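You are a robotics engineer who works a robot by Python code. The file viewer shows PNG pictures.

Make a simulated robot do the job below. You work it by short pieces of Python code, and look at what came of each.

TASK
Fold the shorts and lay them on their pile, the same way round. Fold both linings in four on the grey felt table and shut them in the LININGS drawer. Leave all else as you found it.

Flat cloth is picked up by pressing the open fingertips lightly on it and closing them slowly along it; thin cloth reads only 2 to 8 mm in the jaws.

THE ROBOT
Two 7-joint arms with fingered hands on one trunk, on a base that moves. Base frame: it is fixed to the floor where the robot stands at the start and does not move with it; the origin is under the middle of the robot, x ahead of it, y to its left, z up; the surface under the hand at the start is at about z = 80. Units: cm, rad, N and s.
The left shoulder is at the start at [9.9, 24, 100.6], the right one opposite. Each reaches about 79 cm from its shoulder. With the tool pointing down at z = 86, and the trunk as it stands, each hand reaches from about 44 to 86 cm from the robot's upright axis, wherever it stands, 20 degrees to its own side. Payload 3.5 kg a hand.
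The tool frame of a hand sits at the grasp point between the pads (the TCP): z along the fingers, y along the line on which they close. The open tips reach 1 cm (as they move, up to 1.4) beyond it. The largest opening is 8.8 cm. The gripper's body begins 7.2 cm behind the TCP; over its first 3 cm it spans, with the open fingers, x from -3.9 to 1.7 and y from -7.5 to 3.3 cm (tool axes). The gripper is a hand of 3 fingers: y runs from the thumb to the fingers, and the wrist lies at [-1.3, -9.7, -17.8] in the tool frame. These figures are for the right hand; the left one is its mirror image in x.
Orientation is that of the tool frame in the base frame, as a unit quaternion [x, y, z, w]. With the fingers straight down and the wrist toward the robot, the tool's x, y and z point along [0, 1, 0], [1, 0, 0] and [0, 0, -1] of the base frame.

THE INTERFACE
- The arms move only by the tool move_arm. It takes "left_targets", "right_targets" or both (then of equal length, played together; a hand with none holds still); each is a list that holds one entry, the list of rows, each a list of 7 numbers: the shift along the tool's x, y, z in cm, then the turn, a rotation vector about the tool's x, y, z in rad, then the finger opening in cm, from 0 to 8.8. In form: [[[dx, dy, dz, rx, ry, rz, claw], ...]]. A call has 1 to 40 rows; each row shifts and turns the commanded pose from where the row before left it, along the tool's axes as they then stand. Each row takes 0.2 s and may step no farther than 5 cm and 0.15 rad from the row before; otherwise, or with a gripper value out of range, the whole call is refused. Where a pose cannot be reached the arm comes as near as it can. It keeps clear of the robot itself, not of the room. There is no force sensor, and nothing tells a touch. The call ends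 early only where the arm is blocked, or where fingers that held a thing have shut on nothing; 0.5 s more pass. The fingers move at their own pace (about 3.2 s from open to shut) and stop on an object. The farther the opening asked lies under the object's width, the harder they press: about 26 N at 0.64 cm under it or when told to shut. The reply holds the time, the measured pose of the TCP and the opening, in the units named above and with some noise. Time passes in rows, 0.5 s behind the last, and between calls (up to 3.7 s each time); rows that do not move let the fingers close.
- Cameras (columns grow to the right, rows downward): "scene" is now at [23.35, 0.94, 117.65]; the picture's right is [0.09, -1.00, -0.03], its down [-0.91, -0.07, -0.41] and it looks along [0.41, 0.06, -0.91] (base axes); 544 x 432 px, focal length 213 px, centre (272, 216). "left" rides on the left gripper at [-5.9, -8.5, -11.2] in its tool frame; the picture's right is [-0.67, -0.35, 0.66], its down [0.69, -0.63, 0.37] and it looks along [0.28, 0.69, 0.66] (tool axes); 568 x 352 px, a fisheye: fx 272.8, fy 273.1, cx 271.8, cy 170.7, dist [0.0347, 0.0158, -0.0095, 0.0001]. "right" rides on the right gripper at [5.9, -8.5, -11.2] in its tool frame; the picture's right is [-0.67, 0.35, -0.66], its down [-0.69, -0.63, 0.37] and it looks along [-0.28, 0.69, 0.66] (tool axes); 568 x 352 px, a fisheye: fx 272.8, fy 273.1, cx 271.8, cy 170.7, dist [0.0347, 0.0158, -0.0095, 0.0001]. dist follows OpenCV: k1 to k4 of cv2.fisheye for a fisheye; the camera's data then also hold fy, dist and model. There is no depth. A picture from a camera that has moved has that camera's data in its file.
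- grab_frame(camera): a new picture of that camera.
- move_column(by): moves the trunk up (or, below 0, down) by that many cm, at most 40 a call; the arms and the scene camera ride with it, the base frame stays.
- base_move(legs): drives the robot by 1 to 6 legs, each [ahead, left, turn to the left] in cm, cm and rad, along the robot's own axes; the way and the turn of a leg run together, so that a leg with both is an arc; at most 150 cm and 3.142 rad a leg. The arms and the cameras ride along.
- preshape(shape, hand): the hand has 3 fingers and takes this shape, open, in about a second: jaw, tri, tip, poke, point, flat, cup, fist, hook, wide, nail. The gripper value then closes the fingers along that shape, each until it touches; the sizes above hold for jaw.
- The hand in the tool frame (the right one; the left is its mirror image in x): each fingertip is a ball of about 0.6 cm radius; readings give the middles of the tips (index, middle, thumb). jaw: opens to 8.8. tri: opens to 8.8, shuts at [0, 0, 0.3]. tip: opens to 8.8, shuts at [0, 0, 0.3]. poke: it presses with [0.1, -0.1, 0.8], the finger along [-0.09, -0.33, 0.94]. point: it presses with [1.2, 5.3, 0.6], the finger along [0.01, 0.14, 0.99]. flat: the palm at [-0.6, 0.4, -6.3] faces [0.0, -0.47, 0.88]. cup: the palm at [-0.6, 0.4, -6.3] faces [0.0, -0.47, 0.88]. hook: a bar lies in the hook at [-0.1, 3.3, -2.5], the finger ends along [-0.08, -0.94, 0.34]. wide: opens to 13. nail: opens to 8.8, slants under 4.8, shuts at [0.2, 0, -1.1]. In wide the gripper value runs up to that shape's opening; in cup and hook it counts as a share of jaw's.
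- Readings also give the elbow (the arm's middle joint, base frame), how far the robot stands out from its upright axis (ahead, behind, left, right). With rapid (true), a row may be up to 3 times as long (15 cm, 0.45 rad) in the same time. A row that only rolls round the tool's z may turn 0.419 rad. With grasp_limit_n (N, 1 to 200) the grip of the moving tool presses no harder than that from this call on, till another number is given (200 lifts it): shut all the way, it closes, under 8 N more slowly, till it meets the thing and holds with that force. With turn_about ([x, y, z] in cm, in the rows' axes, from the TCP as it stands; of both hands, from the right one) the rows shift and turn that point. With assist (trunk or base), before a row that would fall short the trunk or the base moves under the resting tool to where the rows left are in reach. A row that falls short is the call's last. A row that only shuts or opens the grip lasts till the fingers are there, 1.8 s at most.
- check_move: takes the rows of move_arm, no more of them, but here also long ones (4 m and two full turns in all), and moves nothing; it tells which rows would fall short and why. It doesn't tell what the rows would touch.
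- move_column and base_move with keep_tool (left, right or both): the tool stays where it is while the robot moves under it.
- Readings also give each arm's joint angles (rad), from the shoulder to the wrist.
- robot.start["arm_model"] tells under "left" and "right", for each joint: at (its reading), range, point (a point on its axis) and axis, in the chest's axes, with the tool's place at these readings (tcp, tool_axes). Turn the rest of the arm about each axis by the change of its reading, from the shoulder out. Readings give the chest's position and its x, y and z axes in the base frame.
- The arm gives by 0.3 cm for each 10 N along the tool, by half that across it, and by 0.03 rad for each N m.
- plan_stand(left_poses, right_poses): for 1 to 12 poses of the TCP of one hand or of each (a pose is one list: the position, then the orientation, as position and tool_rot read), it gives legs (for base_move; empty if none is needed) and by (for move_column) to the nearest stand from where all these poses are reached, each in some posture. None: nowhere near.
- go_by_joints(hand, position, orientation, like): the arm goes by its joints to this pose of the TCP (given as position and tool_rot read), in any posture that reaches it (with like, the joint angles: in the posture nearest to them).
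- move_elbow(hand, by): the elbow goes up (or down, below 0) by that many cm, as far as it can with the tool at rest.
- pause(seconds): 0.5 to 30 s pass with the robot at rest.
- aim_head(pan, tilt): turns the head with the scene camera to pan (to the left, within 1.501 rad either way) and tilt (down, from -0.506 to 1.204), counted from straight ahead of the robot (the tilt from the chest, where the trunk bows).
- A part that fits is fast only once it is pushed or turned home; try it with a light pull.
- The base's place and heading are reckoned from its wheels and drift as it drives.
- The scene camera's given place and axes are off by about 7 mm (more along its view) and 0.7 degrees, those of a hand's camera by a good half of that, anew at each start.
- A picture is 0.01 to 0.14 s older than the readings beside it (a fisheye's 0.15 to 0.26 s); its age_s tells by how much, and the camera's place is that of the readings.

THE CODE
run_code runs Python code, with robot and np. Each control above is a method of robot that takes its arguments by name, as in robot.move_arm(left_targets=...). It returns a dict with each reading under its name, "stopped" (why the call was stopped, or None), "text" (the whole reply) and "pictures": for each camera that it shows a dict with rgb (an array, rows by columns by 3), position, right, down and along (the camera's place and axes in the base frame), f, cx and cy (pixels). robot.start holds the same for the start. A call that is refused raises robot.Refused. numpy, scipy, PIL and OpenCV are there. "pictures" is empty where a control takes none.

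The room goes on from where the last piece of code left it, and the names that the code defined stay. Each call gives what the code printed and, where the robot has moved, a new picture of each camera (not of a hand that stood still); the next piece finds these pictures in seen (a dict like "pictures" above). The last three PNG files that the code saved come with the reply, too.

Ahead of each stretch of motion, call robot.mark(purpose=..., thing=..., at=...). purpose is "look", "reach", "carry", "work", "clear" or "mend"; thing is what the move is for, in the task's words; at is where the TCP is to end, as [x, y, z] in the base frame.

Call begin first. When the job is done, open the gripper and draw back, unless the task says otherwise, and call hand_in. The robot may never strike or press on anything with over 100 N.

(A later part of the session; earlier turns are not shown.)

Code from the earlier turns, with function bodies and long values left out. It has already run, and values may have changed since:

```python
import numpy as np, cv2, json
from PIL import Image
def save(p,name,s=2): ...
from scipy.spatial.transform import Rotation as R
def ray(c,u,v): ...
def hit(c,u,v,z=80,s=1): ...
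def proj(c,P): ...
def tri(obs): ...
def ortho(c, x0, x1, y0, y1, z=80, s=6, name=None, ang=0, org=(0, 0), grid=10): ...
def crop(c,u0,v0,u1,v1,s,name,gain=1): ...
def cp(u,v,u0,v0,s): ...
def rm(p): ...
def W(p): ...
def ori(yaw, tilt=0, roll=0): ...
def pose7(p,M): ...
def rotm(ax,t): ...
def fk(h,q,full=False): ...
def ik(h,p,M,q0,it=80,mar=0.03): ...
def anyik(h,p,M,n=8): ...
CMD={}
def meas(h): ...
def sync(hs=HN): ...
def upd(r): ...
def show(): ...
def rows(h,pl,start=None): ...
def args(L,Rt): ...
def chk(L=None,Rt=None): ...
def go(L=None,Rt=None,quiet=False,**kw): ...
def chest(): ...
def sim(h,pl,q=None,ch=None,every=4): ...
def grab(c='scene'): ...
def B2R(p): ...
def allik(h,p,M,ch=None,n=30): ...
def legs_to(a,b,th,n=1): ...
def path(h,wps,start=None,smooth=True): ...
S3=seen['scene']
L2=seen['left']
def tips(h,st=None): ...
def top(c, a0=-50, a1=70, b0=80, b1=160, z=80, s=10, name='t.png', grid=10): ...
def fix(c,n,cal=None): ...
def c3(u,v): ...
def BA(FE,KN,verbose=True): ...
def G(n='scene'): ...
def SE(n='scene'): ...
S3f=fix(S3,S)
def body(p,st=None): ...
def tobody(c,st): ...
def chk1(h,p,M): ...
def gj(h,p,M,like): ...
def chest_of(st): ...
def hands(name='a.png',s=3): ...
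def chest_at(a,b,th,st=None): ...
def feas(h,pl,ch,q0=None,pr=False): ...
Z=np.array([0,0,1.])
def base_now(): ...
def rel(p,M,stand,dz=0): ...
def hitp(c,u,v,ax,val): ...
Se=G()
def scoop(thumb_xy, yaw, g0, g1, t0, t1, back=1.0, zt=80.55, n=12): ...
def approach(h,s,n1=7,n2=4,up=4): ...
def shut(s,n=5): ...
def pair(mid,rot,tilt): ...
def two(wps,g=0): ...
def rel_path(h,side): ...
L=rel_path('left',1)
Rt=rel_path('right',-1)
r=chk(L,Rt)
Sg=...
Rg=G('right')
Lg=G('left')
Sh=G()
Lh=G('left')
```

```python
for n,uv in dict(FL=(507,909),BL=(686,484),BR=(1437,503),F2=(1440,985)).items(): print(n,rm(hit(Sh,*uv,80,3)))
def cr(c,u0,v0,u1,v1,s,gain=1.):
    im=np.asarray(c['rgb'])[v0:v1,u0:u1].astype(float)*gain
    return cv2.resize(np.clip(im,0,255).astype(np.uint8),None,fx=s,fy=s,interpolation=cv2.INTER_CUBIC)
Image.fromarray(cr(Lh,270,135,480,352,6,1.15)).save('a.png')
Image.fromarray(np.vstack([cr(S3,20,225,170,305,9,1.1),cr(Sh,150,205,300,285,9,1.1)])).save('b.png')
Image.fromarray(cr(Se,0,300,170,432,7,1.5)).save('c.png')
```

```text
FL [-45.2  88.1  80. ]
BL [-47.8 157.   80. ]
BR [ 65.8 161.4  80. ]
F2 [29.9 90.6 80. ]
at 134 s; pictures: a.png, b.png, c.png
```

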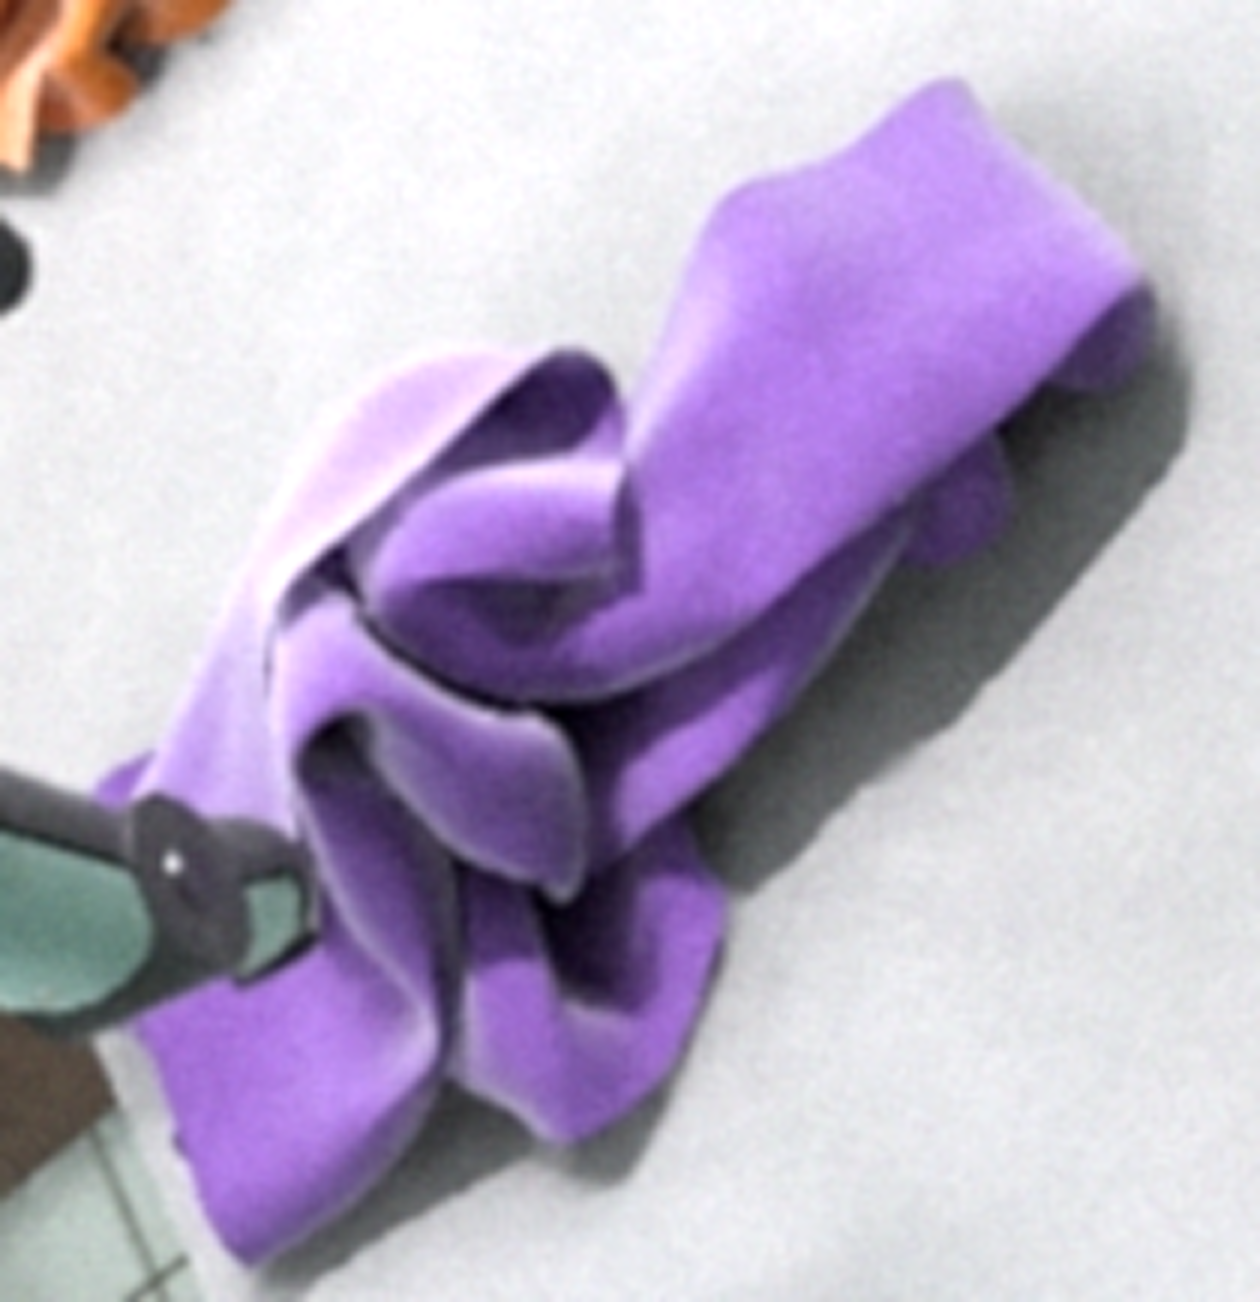

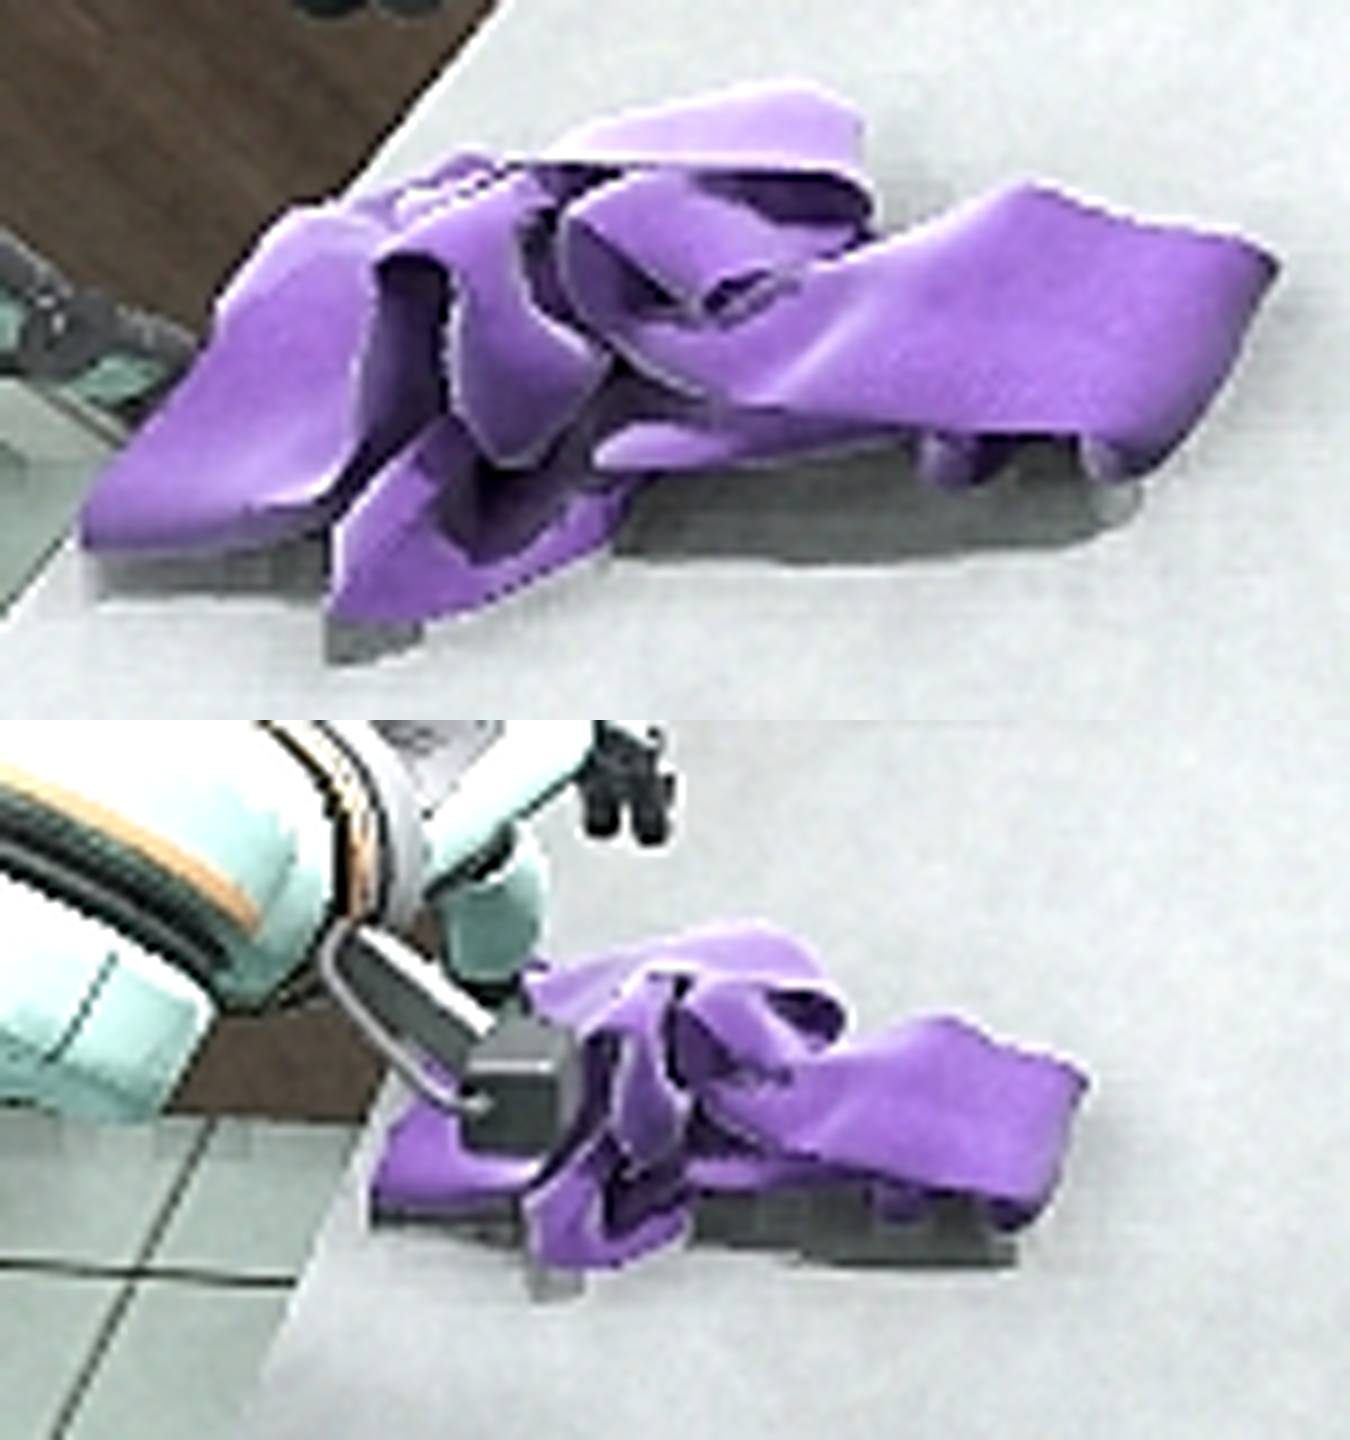

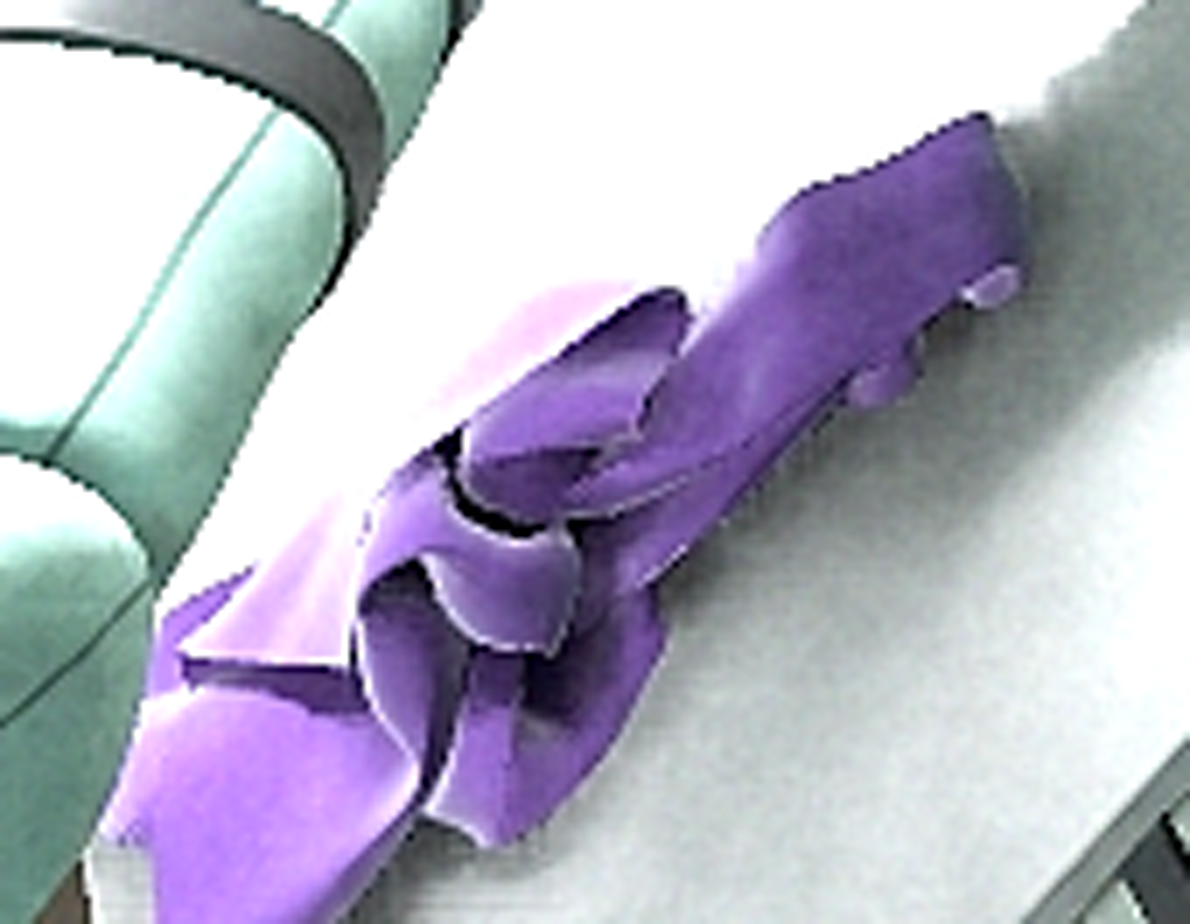

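```python
for n,(a,b) in dict(tip=((565,897),(645,452)),sh=((570,735),(692,385)),arch=((340,712),(603,315)),root=((335,595),(660,258)),edge=((440,850),(612,400)),ptip=((560,1140),(545,545)),left=((250,1265),(372,490))).items():
    X,e=tri([(Lh,*cp(*a,270,135,6)),(Sh,*cp(*b,150,205,9))]);print(n,rm(X),e)
L2f=fix(L2,'left')
for n,(a,b) in dict(tip=((993,850),(515,465)),sh=((998,775),(605,355)),arch=((882,768),(410,258)),root=((890,700),(520,180))).items():
    X,e=tri([(L2f,*c3(*a)),(S3f,*cp(*b,20,225,9))]);print(n,rm(X),e)
```

```text
tip [-35.  102.2  82.5] [array([ 0.4, -2. ]), array([-0.6,  0.3])]
sh [-32.5 101.8  86.8] [array([-1.1, -3.1]), array([-0.5,  0.8])]
arch [-32.1  97.8  95.5] [array([-2.4, -1.1]), array([0.1, 0.5])]
root [-34.  105.3  88.3] [array([-4. , -1.3]), array([0.5, 1.2])]
edge [-36.3 104.   82.9] [array([0. , 0.5]), array([ 0.1, -0.1])]
ptip [-37.9  99.7  80.6] [array([ 0.7, -0.7]), array([-0.3, -0. ])]
left [-44.7 101.7  79.8] [array([0.4, 0. ]), array([-0.1, -0.1])]
tip [-34.5 103.4  81.5] [array([0.1, 0.3]), array([ 0.1, -0.2])]
sh [-32.3 104.7  83.4] [array([-0.7, -1.3]), array([-0.3,  0.8])]
arch [-33.8 104.6  87.5] [array([0.1, 0.1]), array([ 0. , -0.1])]
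root [-32.7 106.5  87.5] [array([-0.4, -0.4]), array([0. , 0.3])]
at 134 s; pictures: none, as the robot has not moved
```

```python
robot.mark(purpose="reach",thing="purple lining",at=list(W([-34.5,104,84])))
Mp=ori(0.15,0.0,0.25)
print(Mp[:,2])
L=path('left',[(11,(-34.5,101.5,93),Mp,5)])
r=chk(L,None)
if 'every row' in r['text']:
    go(L,None);Li=G('left');Si=G()
    Image.fromarray(cr(Li,180,60,480,352,4,1.15)).save('a.png');Image.fromarray(cr(Si,170,195,300,285,10,1.1)).save('b.png')
```

```text
[-0.03697159  0.24462588 -0.96891242]
left_targets 11 maxstep 0.39 0.12
every row is in reach
left fingertips at the last pose, as now bent (base frame): [[9.7, 105.8, 92.6], [10.0, 107.1, 92.9], [2.8, 108.0, 92.7]]
t 136.1 stopped None base [-14.8  53.3] 1.573 out [53.0, 26.0, 56.0, 48.0] trunk [-21.5, 23.9] chest [-14.8  55.3 113.8]
left [-34.54 101.57  93.02] cmd [-34.5 101.5  93. ] z [-0.03  0.25 -0.97] y [0.99 0.14 0.01] gap 4.92 q [0.927, 1.253, -0.728, 1.997, 1.913, -1.141, -0.365] elb [-63.9  76.3 109. ]
right [  4.49 101.01  95.97] cmd [  4.52 100.95  95.99] z [-0.02  0.19 -0.98] y [-0.09  0.98  0.2 ] gap 6.44 q [0.616, 0.714, -0.264, 2.358, 1.189, -2.117, 1.452] elb [26.3 75.9 94.1]
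at 136 s; pictures: scene, left, a.png, b.png
```

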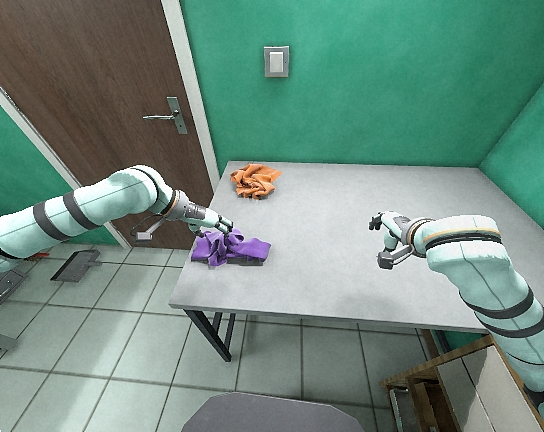

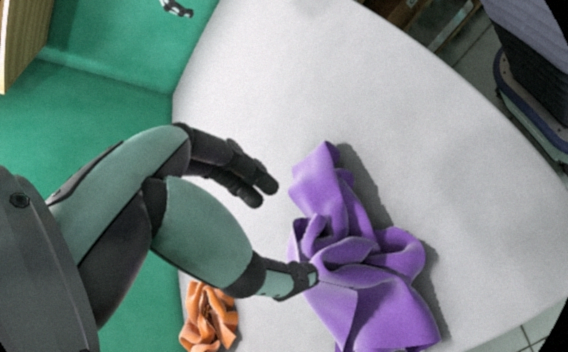

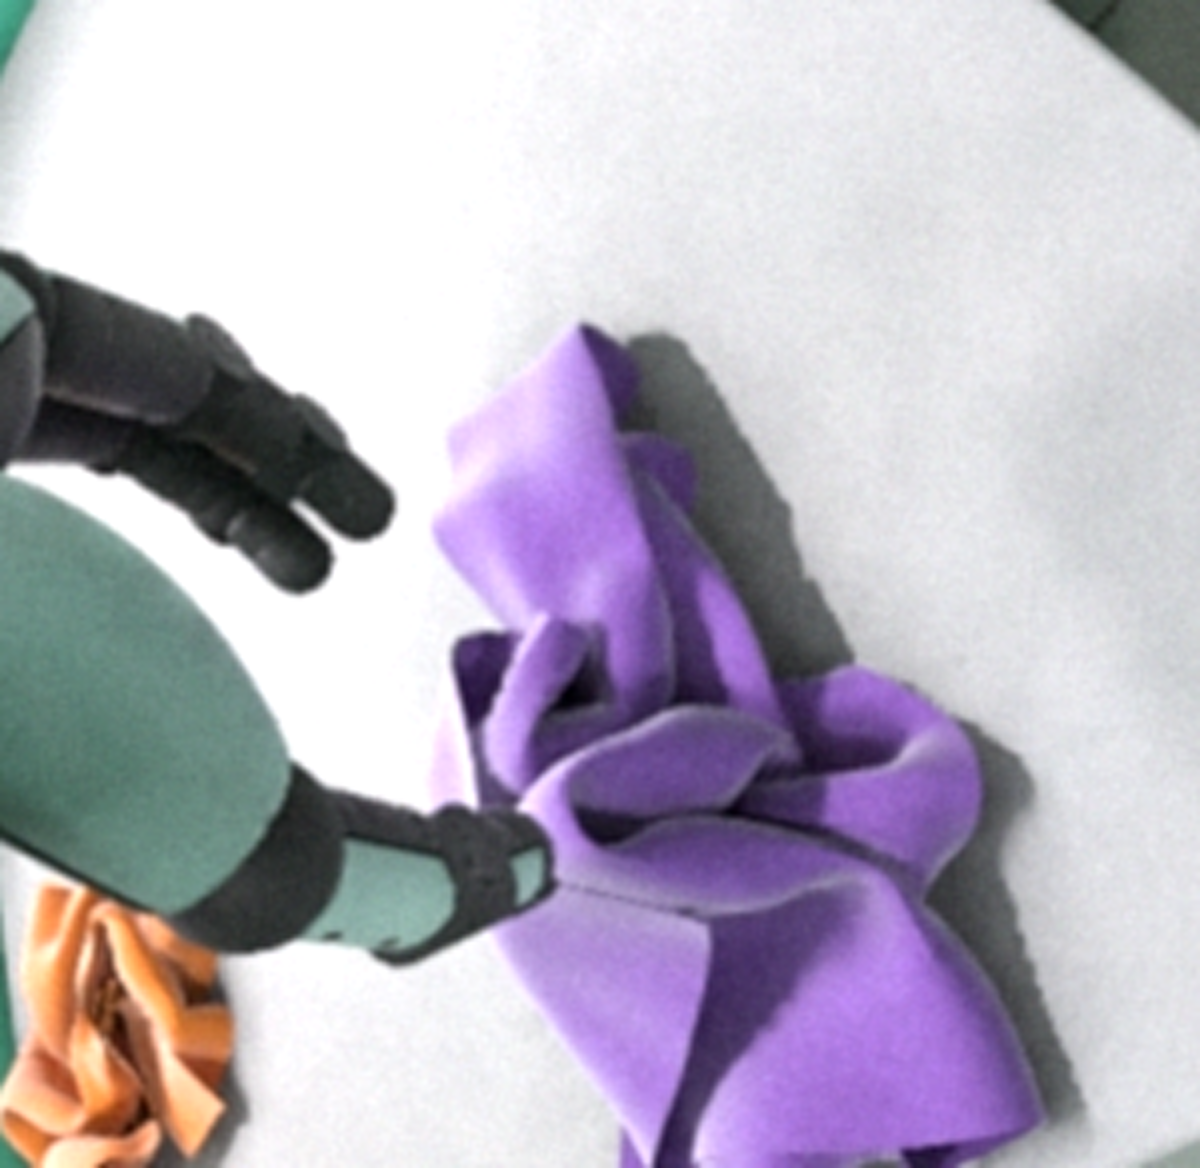

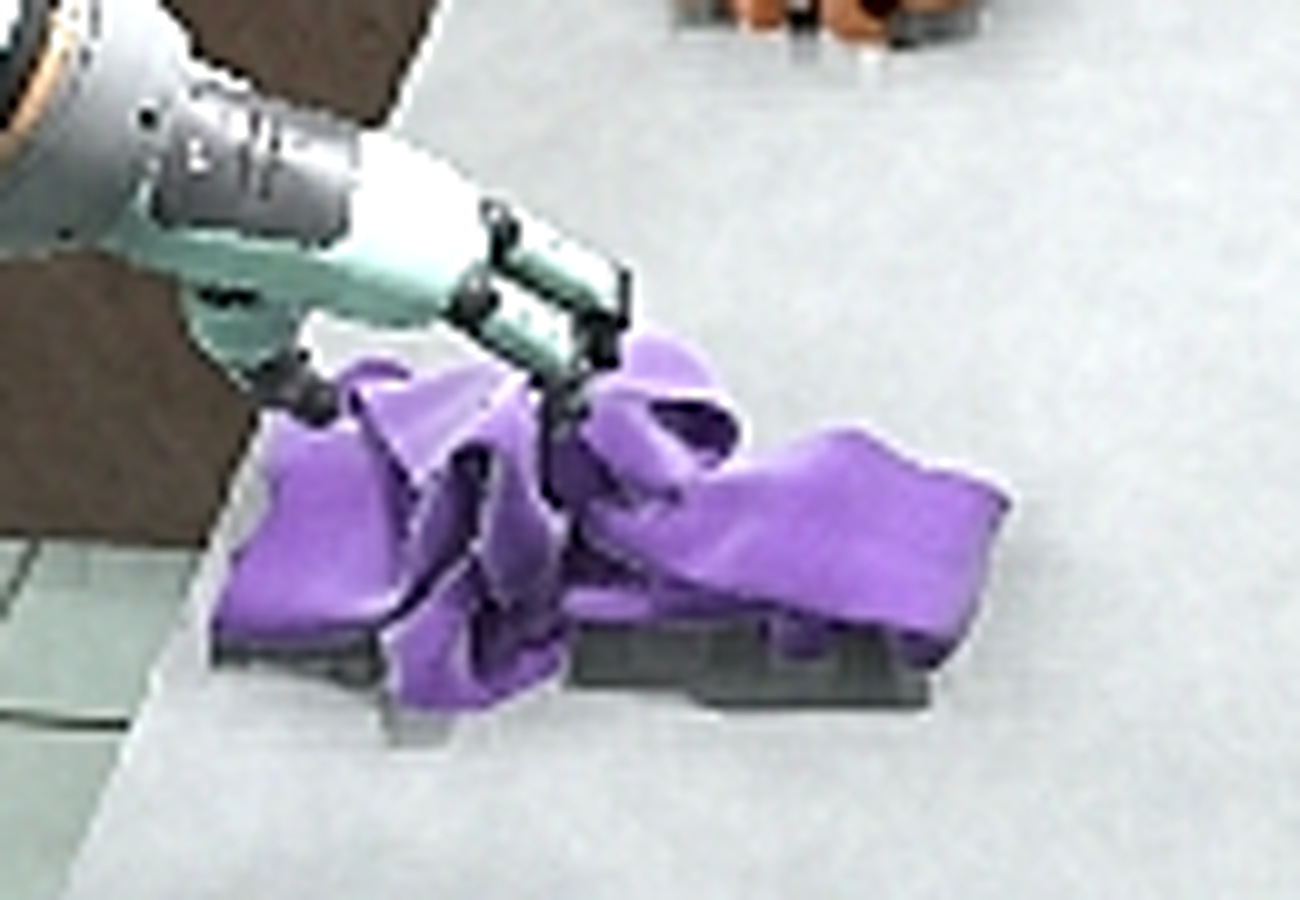

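```python
for n,(a,b) in dict(corner=((710,925),(415,482)),e2=((655,1165),(352,392)),tip=((790,755),(510,612)),sh=((680,708),(560,520)),arch=((570,810),(478,445)),ptip=((975,770),(410,700)),left=((1043,1120),(213,630)),knee=((880,872),(395,610))).items():
    X,e=tri([(Li,*cp(*a,180,60,4)),(Si,*cp(*b,170,195,10))]);print(n,rm(X),e)
X,e=tri([(Li,*cp(790,755,180,60,4)),(Lh,*cp(565,897,270,135,6))]);print(rm(X),e)
X,e=tri([(Li,*cp(570,810,180,60,4)),(Lh,*cp(340,715,270,135,6))]);print(rm(X),e)
```

```text
corner [-38.2 104.6  84.7] [array([-1.2,  0.5]), array([-0. ,  0.3])]
e2 [-42.1 109.3  83.1] [array([ 1.3, -0.8]), array([-0. , -0.4])]
tip [-35.4 102.8  81.5] [array([ 1.8, -0.7]), array([ 0.2, -0.6])]
sh [-33.8 103.8  84. ] [array([-3.9,  1.6]), array([-0.2,  1.2])]
arch [-35.6 104.3  87.4] [array([ 0.8, -0.4]), array([ 0. , -0.2])]
ptip [-37.7  99.8  80.8] [array([-0.3,  0.1]), array([-0. ,  0.1])]
left [-44.6 101.9  80.3] [array([ 1.3, -0.2]), array([ 0.2, -0.3])]
knee [-38.6 102.1  81.9] [array([ 0.4, -0.1]), array([ 0. , -0.1])]
[-35.4 102.7  81.7] [array([ 1.9, -1. ]), array([-1.3, -1.4])]
[-35.3 104.9  86.5] [array([ 2. , -0.9]), array([-1.4, -1.3])]
at 136 s; pictures: none, as the robot has not moved
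```

```python
Mq=ori(0.7,0.9);d_=np.array([np.cos(.7),np.sin(.7),0])
pq=np.array([-38.3,107.0,85.0])
robot.mark(purpose="reach",thing="purple lining",at=list(W(pq)))
L=path('left',[(5,(-39,102,91),ori(.45,.5,.1),4.2),(5,pq-d_*3.6+Z*1.6,Mq,3.8)])
r=chk(L+[(pq,Mq,3.8)],None)
def draw(c,pts,u0,v0,u1,v1,s,gain=1.1):
    im=np.ascontiguousarray(cr(c,u0,v0,u1,v1,s,gain))
    for i,p in enumerate(pts):
        uv=(proj(c,W(p))-[u0,v0]+.5)*s
        cv2.circle(im,(int(uv[0]),int(uv[1])),6,[(255,0,0),(0,200,0),(255,255,0),(0,255,255)][i%4],2)
    return im
if 'every row' in r['text']:
    go(L,None);Lj=G('left');Sj=G()
    pts=[pq,pq-Mq[:,1]*2.5,pq+Mq[:,1]*2.5,(-38.2,104.6,84.7)]
    Image.fromarray(draw(Lj,pts,160,80,460,352,4)).save('a.png')
```

```text
left_targets 11 maxstep 3.94 0.116
every row is in reach
left fingertips at the last pose, as now bent (base frame): [[7.0, 113.8, 87.2], [6.6, 115.1, 87.3], [3.2, 113.1, 82.5]]
t 138.5 stopped None base [-14.8  53.3] 1.573 out [54.0, 26.0, 52.0, 48.0] trunk [-21.5, 23.9] chest [-14.8  55.2 113.8]
left [-41.13 104.67  86.52] cmd [-41.05 104.68  86.6 ] z [ 0.6   0.51 -0.62] y [0.47 0.4  0.79] gap 3.82 q [0.197, 0.77, -0.073, 1.623, 2.501, -0.85, -1.29] elb [-59.3  63.9  91.6]
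right [  4.47 100.98  95.99] cmd [  4.52 100.95  95.99] z [-0.02  0.19 -0.98] y [-0.09  0.98  0.2 ] gap 6.44 q [0.616, 0.714, -0.264, 2.356, 1.189, -2.117, 1.45] elb [26.3 75.9 94.1]
at 138 s; pictures: scene, left, a.png
```

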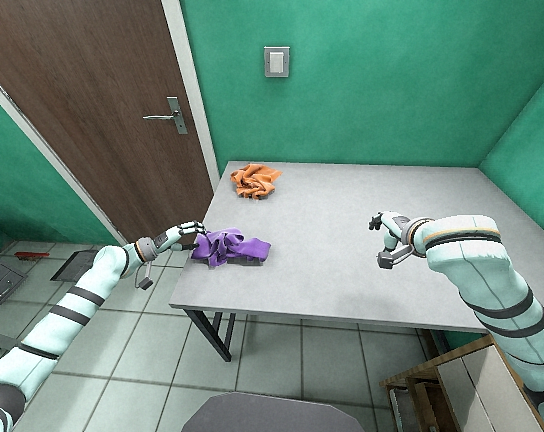

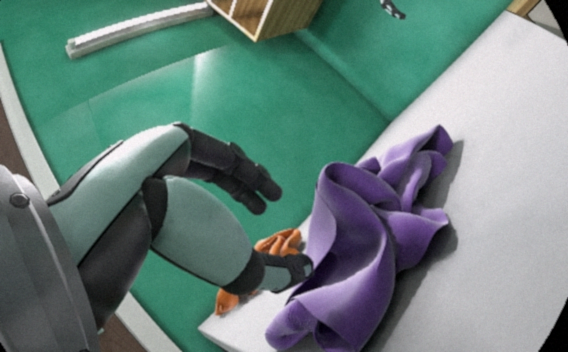

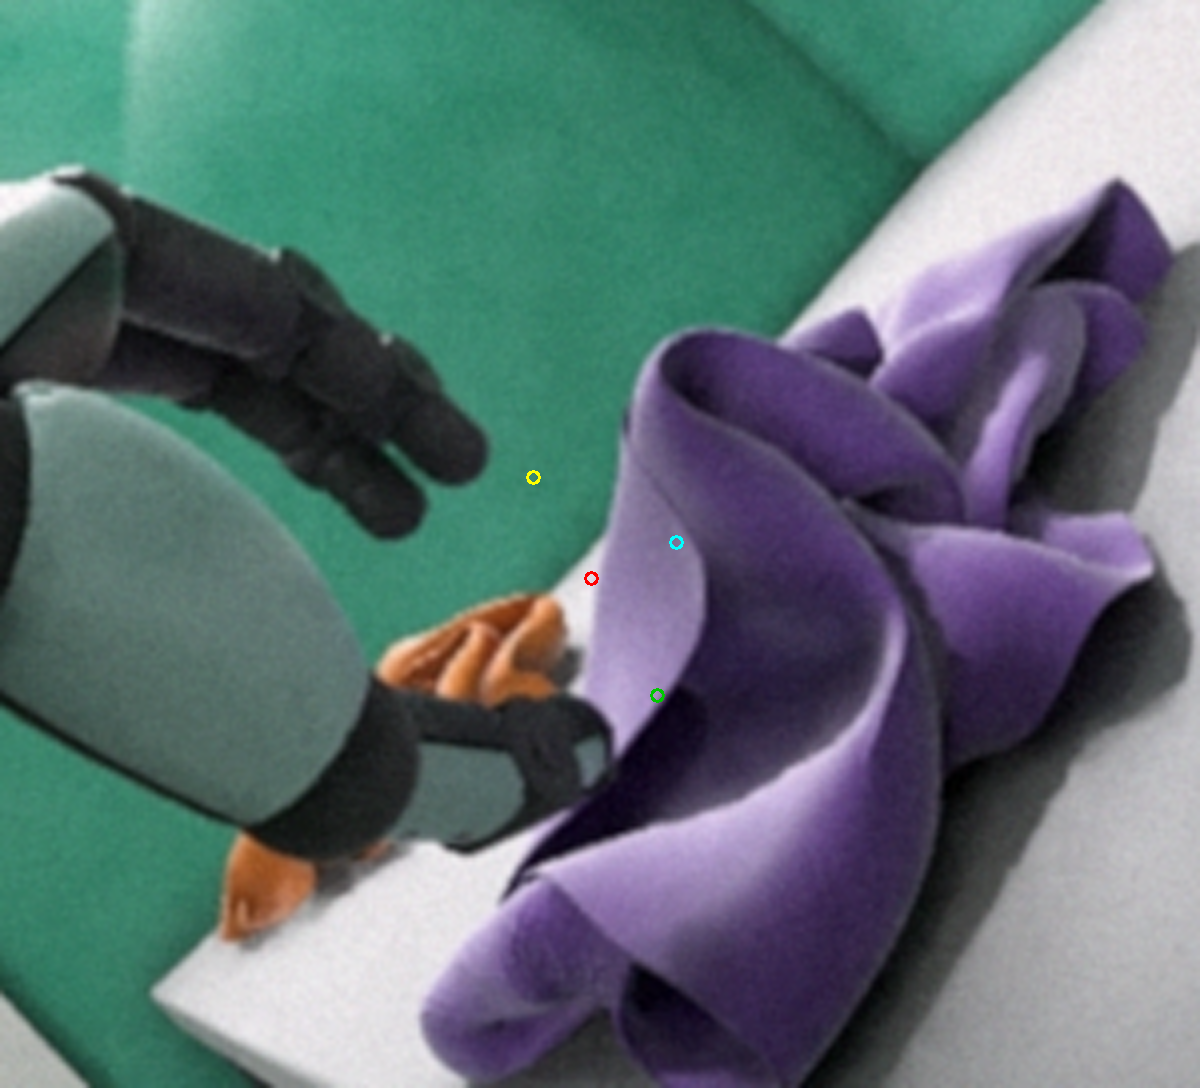

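```python
for uv in [(700,560),(705,590),(700,630)]:
    X,e=tri([(Li,*cp(710,925,180,60,4)),(Si,*cp(415,482,170,195,10)),(Lj,*cp(*uv,160,80,4))]);print(rm(X),e)
def curve3(c1,pts1,c2,pts2):
    # 3D points of a curve seen as polylines in two cameras
    P2=np.array(pts2,float);t=np.linspace(0,len(P2)-1,200);D=np.stack([np.interp(t,np.arange(len(P2)),P2[:,i]) for i in (0,1)],1);out=[]
    for p in pts1:
        best=min((tri([(c1,*p),(c2,*q)]) for q in D[::3]),key=lambda r:np.abs(r[1]).sum());out.append((rm(best[0]).tolist(),round(float(np.abs(best[1]).sum()),1)))
    return out
e2i=[cp(*p,180,60,4) for p in [(710,925),(706,980),(690,1050),(672,1110)]];e2j=[cp(*p,160,80,4) for p in [(700,560),(706,600),(695,660),(650,720),(600,780),(520,870)]]
print(curve3(Li,e2i,Lj,e2j))
e1i=[cp(*p,180,60,4) for p in [(680,918),(620,900),(565,886)]];e1j=[cp(*p,160,80,4) for p in [(706,600),(698,555),(665,495),(630,435)]]
print(curve3(Li,e1i,Lj,e1j))
```

```text
[-38.2 104.7  84.4] [array([-0.1,  0.4]), array([0.4, 0.7]), array([-3.1, -0. ])]
[-38.2 105.   84. ] [array([0.6, 1.9]), array([0.7, 0.7]), array([-3.1, -1.3])]
[-38.4 105.4  83.5] [array([1.3, 4.5]), array([1. , 0.6]), array([-1.2, -3.2])]
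[([-38.0, 105.1, 83.7], 0.0), ([-38.9, 106.5, 82.8], 0.7), ([-40.0, 107.9, 82.4], 0.7), ([-41.1, 109.3, 82.0], 0.2)]
[([-37.5, 105.9, 83.5], 0.0), ([-36.4, 107.5, 83.2], 0.0), ([-35.3, 109.3, 82.7], 0.3)]
at 138 s; pictures: none, as the robot has not moved
```

```python
Mq2=ori(0.8,0.9)@R.from_rotvec([0,0,0.0]).as_matrix()
p1=np.array([-37.6,106.5,84.0])
L=path('left',[(3,(-39.3,105.2,85.2),Mq2,3.4),(3,p1,Mq2,3.2),(7,p1+[-.3,-.3,-.1],Mq2,0),(3,None,None,0)])
r=chk(L,None)
if 'every row' in r['text']:
    go(L,None);Lj=G('left');Image.fromarray(cr(Lj,160,80,460,352,4,1.1)).save('a.png')
```

```text
left_targets 16 maxstep 1.01 0.033
every row is in reach
left fingertips at the last pose, as now bent (base frame): [[6.7, 113.0, 85.7], [6.2, 114.3, 85.7], [3.6, 112.2, 81.7]]
t 142.6 stopped None base [-14.8  53.3] 1.573 out [55.0, 26.0, 49.0, 48.0] trunk [-21.5, 23.9] chest [-14.8  55.2 113.8]
left [-37.97 106.25  83.85] cmd [-37.9 106.2  83.9] z [ 0.54  0.56 -0.62] y [0.44 0.45 0.78] gap 0.29 q [0.208, 0.665, -0.134, 1.635, 2.33, -0.661, -1.339] elb [-56.7  64.2  89.4]
right [  4.49 100.99  95.98] cmd [  4.52 100.95  95.99] z [-0.02  0.19 -0.98] y [-0.09  0.98  0.2 ] gap 6.44 q [0.616, 0.714, -0.264, 2.356, 1.189, -2.117, 1.45] elb [26.3 75.9 94.1]
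at 143 s; pictures: scene, left, a.png
```

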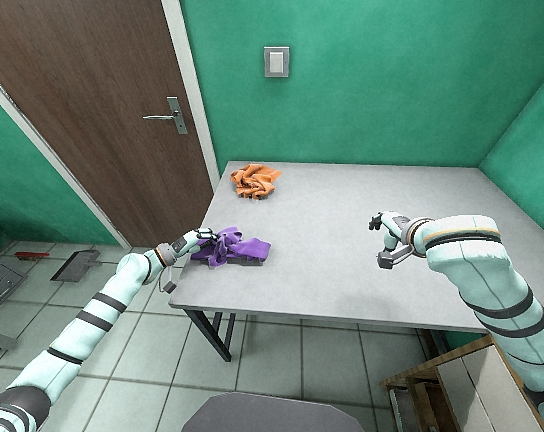

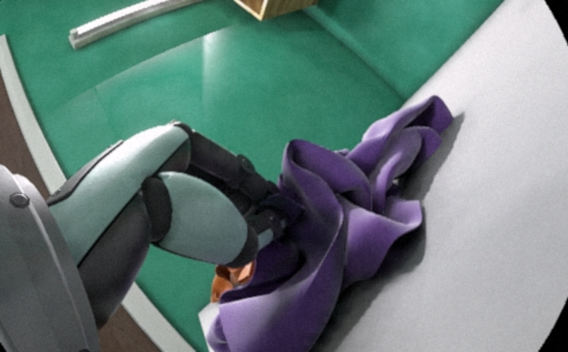

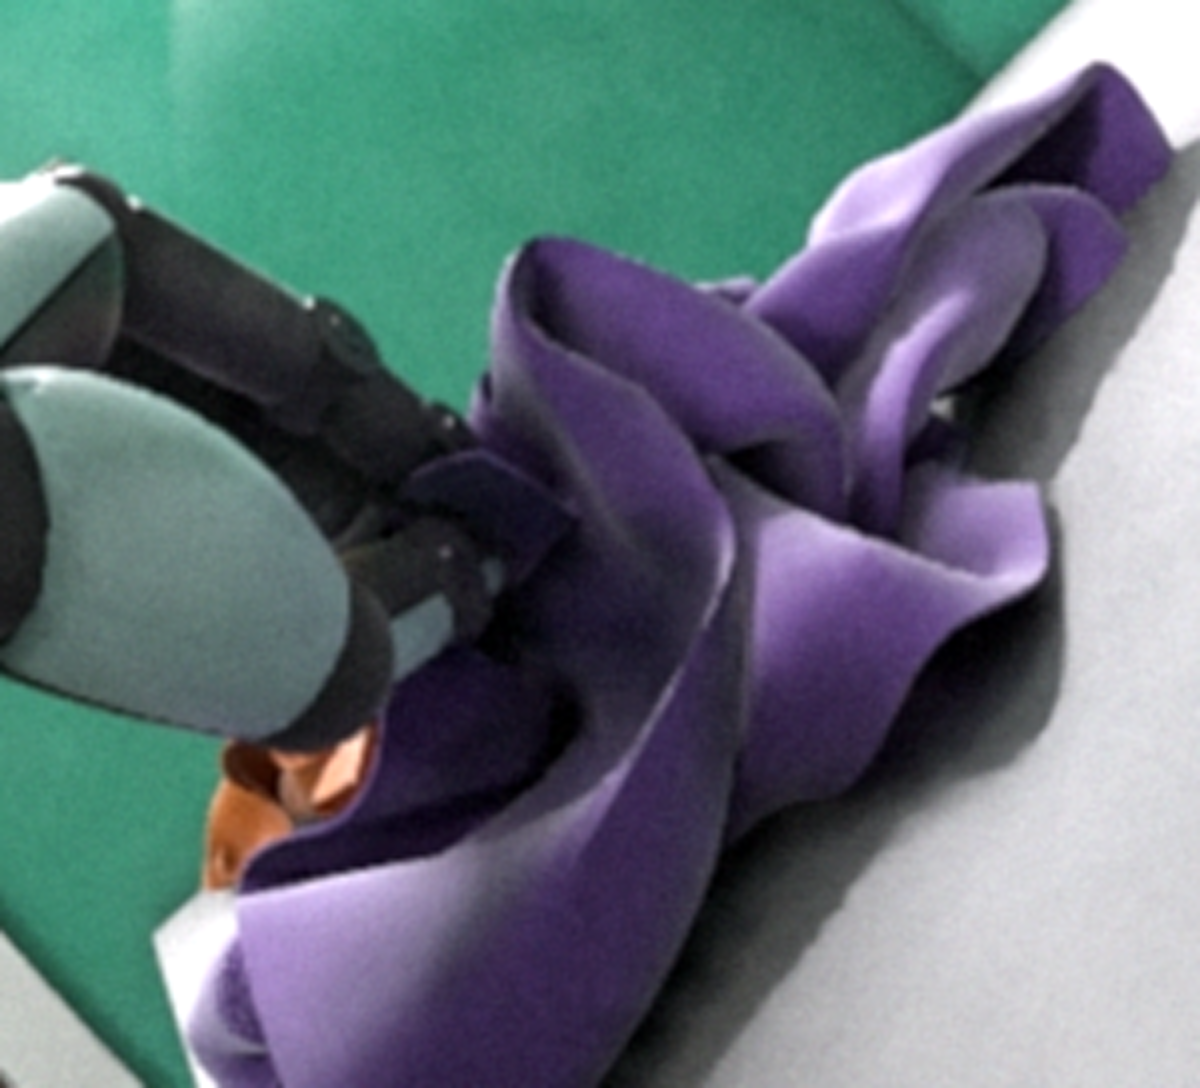

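```python
robot.mark(purpose="work",thing="purple lining",at=list(W([-22,111,128])))
L=path('left',[(7,(-35,108,99),ori(.9,.7),0),(11,(-24,111,126),ori(1.15,.8),0)])
r=chk(L,None)
if 'every row' in r['text']:
    go(L,None);Sj=G();Rj=G('right');save(Sj,'a.png',3)
```

```text
left_targets 18 maxstep 3.36 0.032
every row is in reach
left fingertips at the last pose, as now bent (base frame): [[20.5, 111.8, 126.3], [19.2, 112.6, 126.2], [19.7, 111.8, 126.4]]
t 147.3 stopped None base [-14.8  53.3] 1.573 out [59.0, 26.0, 45.0, 48.0] trunk [-21.5, 23.9] chest [-14.7  55.3 113.8]
left [-23.96 110.96 125.92] cmd [-24. 111. 126.] z [ 0.29  0.65 -0.7 ] y [0.29 0.63 0.72] gap 0.0 q [1.335, 0.782, -0.326, 1.983, 1.11, -1.524, 1.101] elb [-52.1  87.6 110.8]
right [  4.54 101.    95.96] cmd [  4.52 100.95  95.99] z [-0.02  0.19 -0.98] y [-0.09  0.98  0.2 ] gap 6.44 q [0.614, 0.714, -0.265, 2.358, 1.187, -2.115, 1.45] elb [26.2 75.8 94.1]
at 148 s; pictures: scene, left, a.png
```

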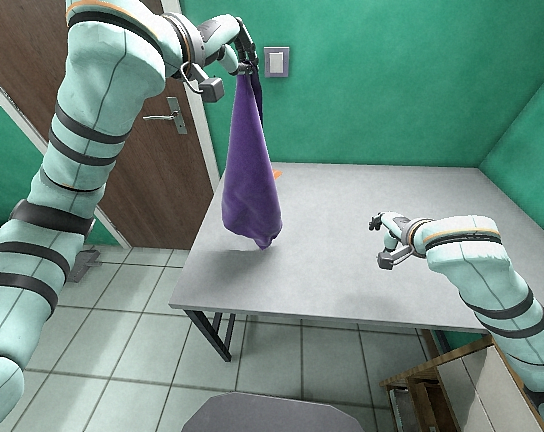

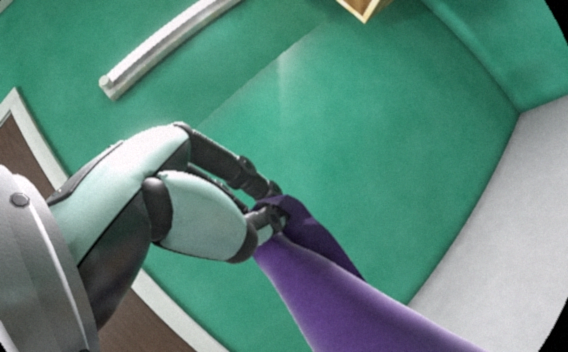

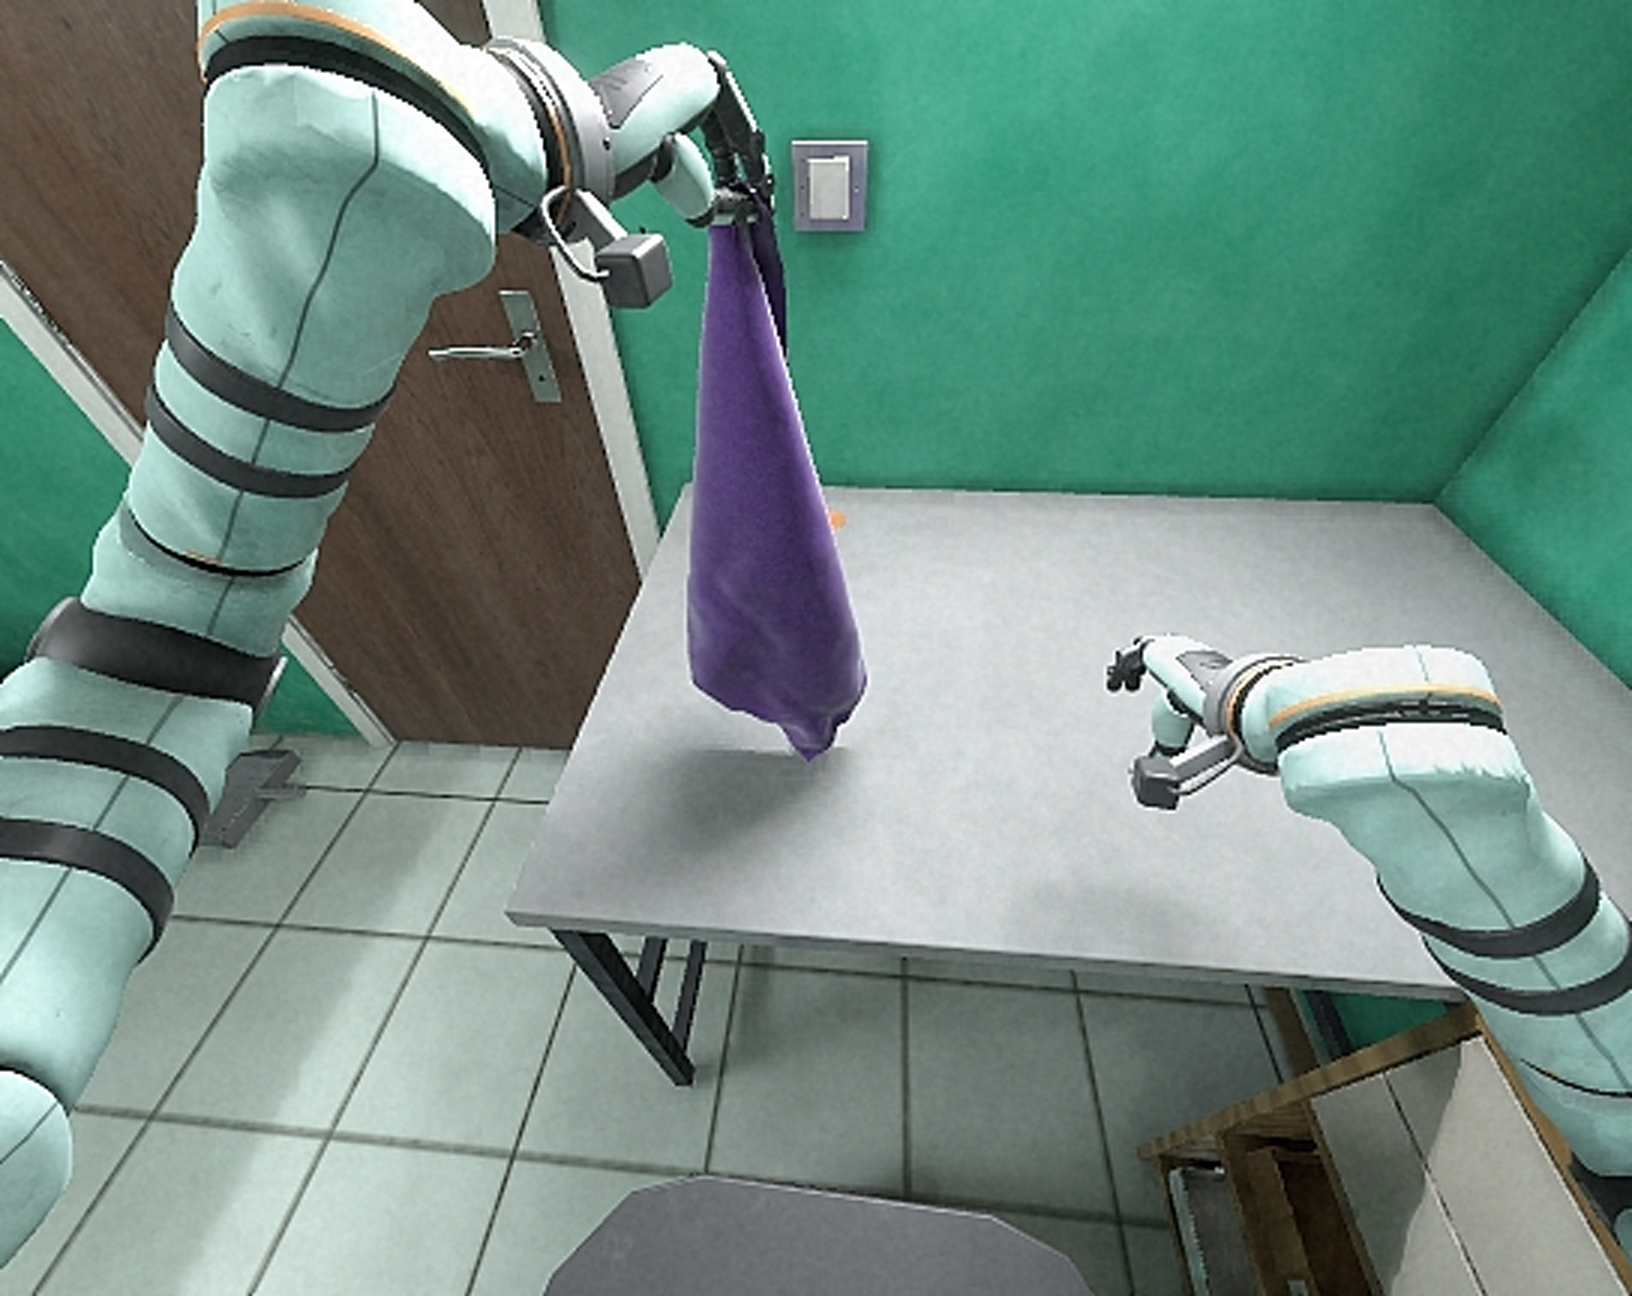

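```python
Sj=G();Rj=G('right');Lj=G('left');show()
save(Rj,'a.png',3);Image.fromarray(cr(Sj,200,50,310,270,6,1.5)).save('b.png')
```

```text
t 147.3 stopped None base [-14.8  53.3] 1.573 out [59.0, 26.0, 45.0, 48.0] trunk [-21.5, 23.9] chest [-14.7  55.3 113.8]
left [-23.96 110.96 125.92] cmd [-24. 111. 126.] z [ 0.29  0.65 -0.7 ] y [0.29 0.63 0.72] gap 0.0 q [1.335, 0.782, -0.326, 1.983, 1.11, -1.524, 1.101] elb [-52.1  87.6 110.8]
right [  4.54 101.    95.96] cmd [  4.52 100.95  95.99] z [-0.02  0.19 -0.98] y [-0.09  0.98  0.2 ] gap 6.44 q [0.614, 0.714, -0.265, 2.358, 1.187, -2.115, 1.45] elb [26.2 75.8 94.1]
at 151 s; pictures: a.png, b.png
```

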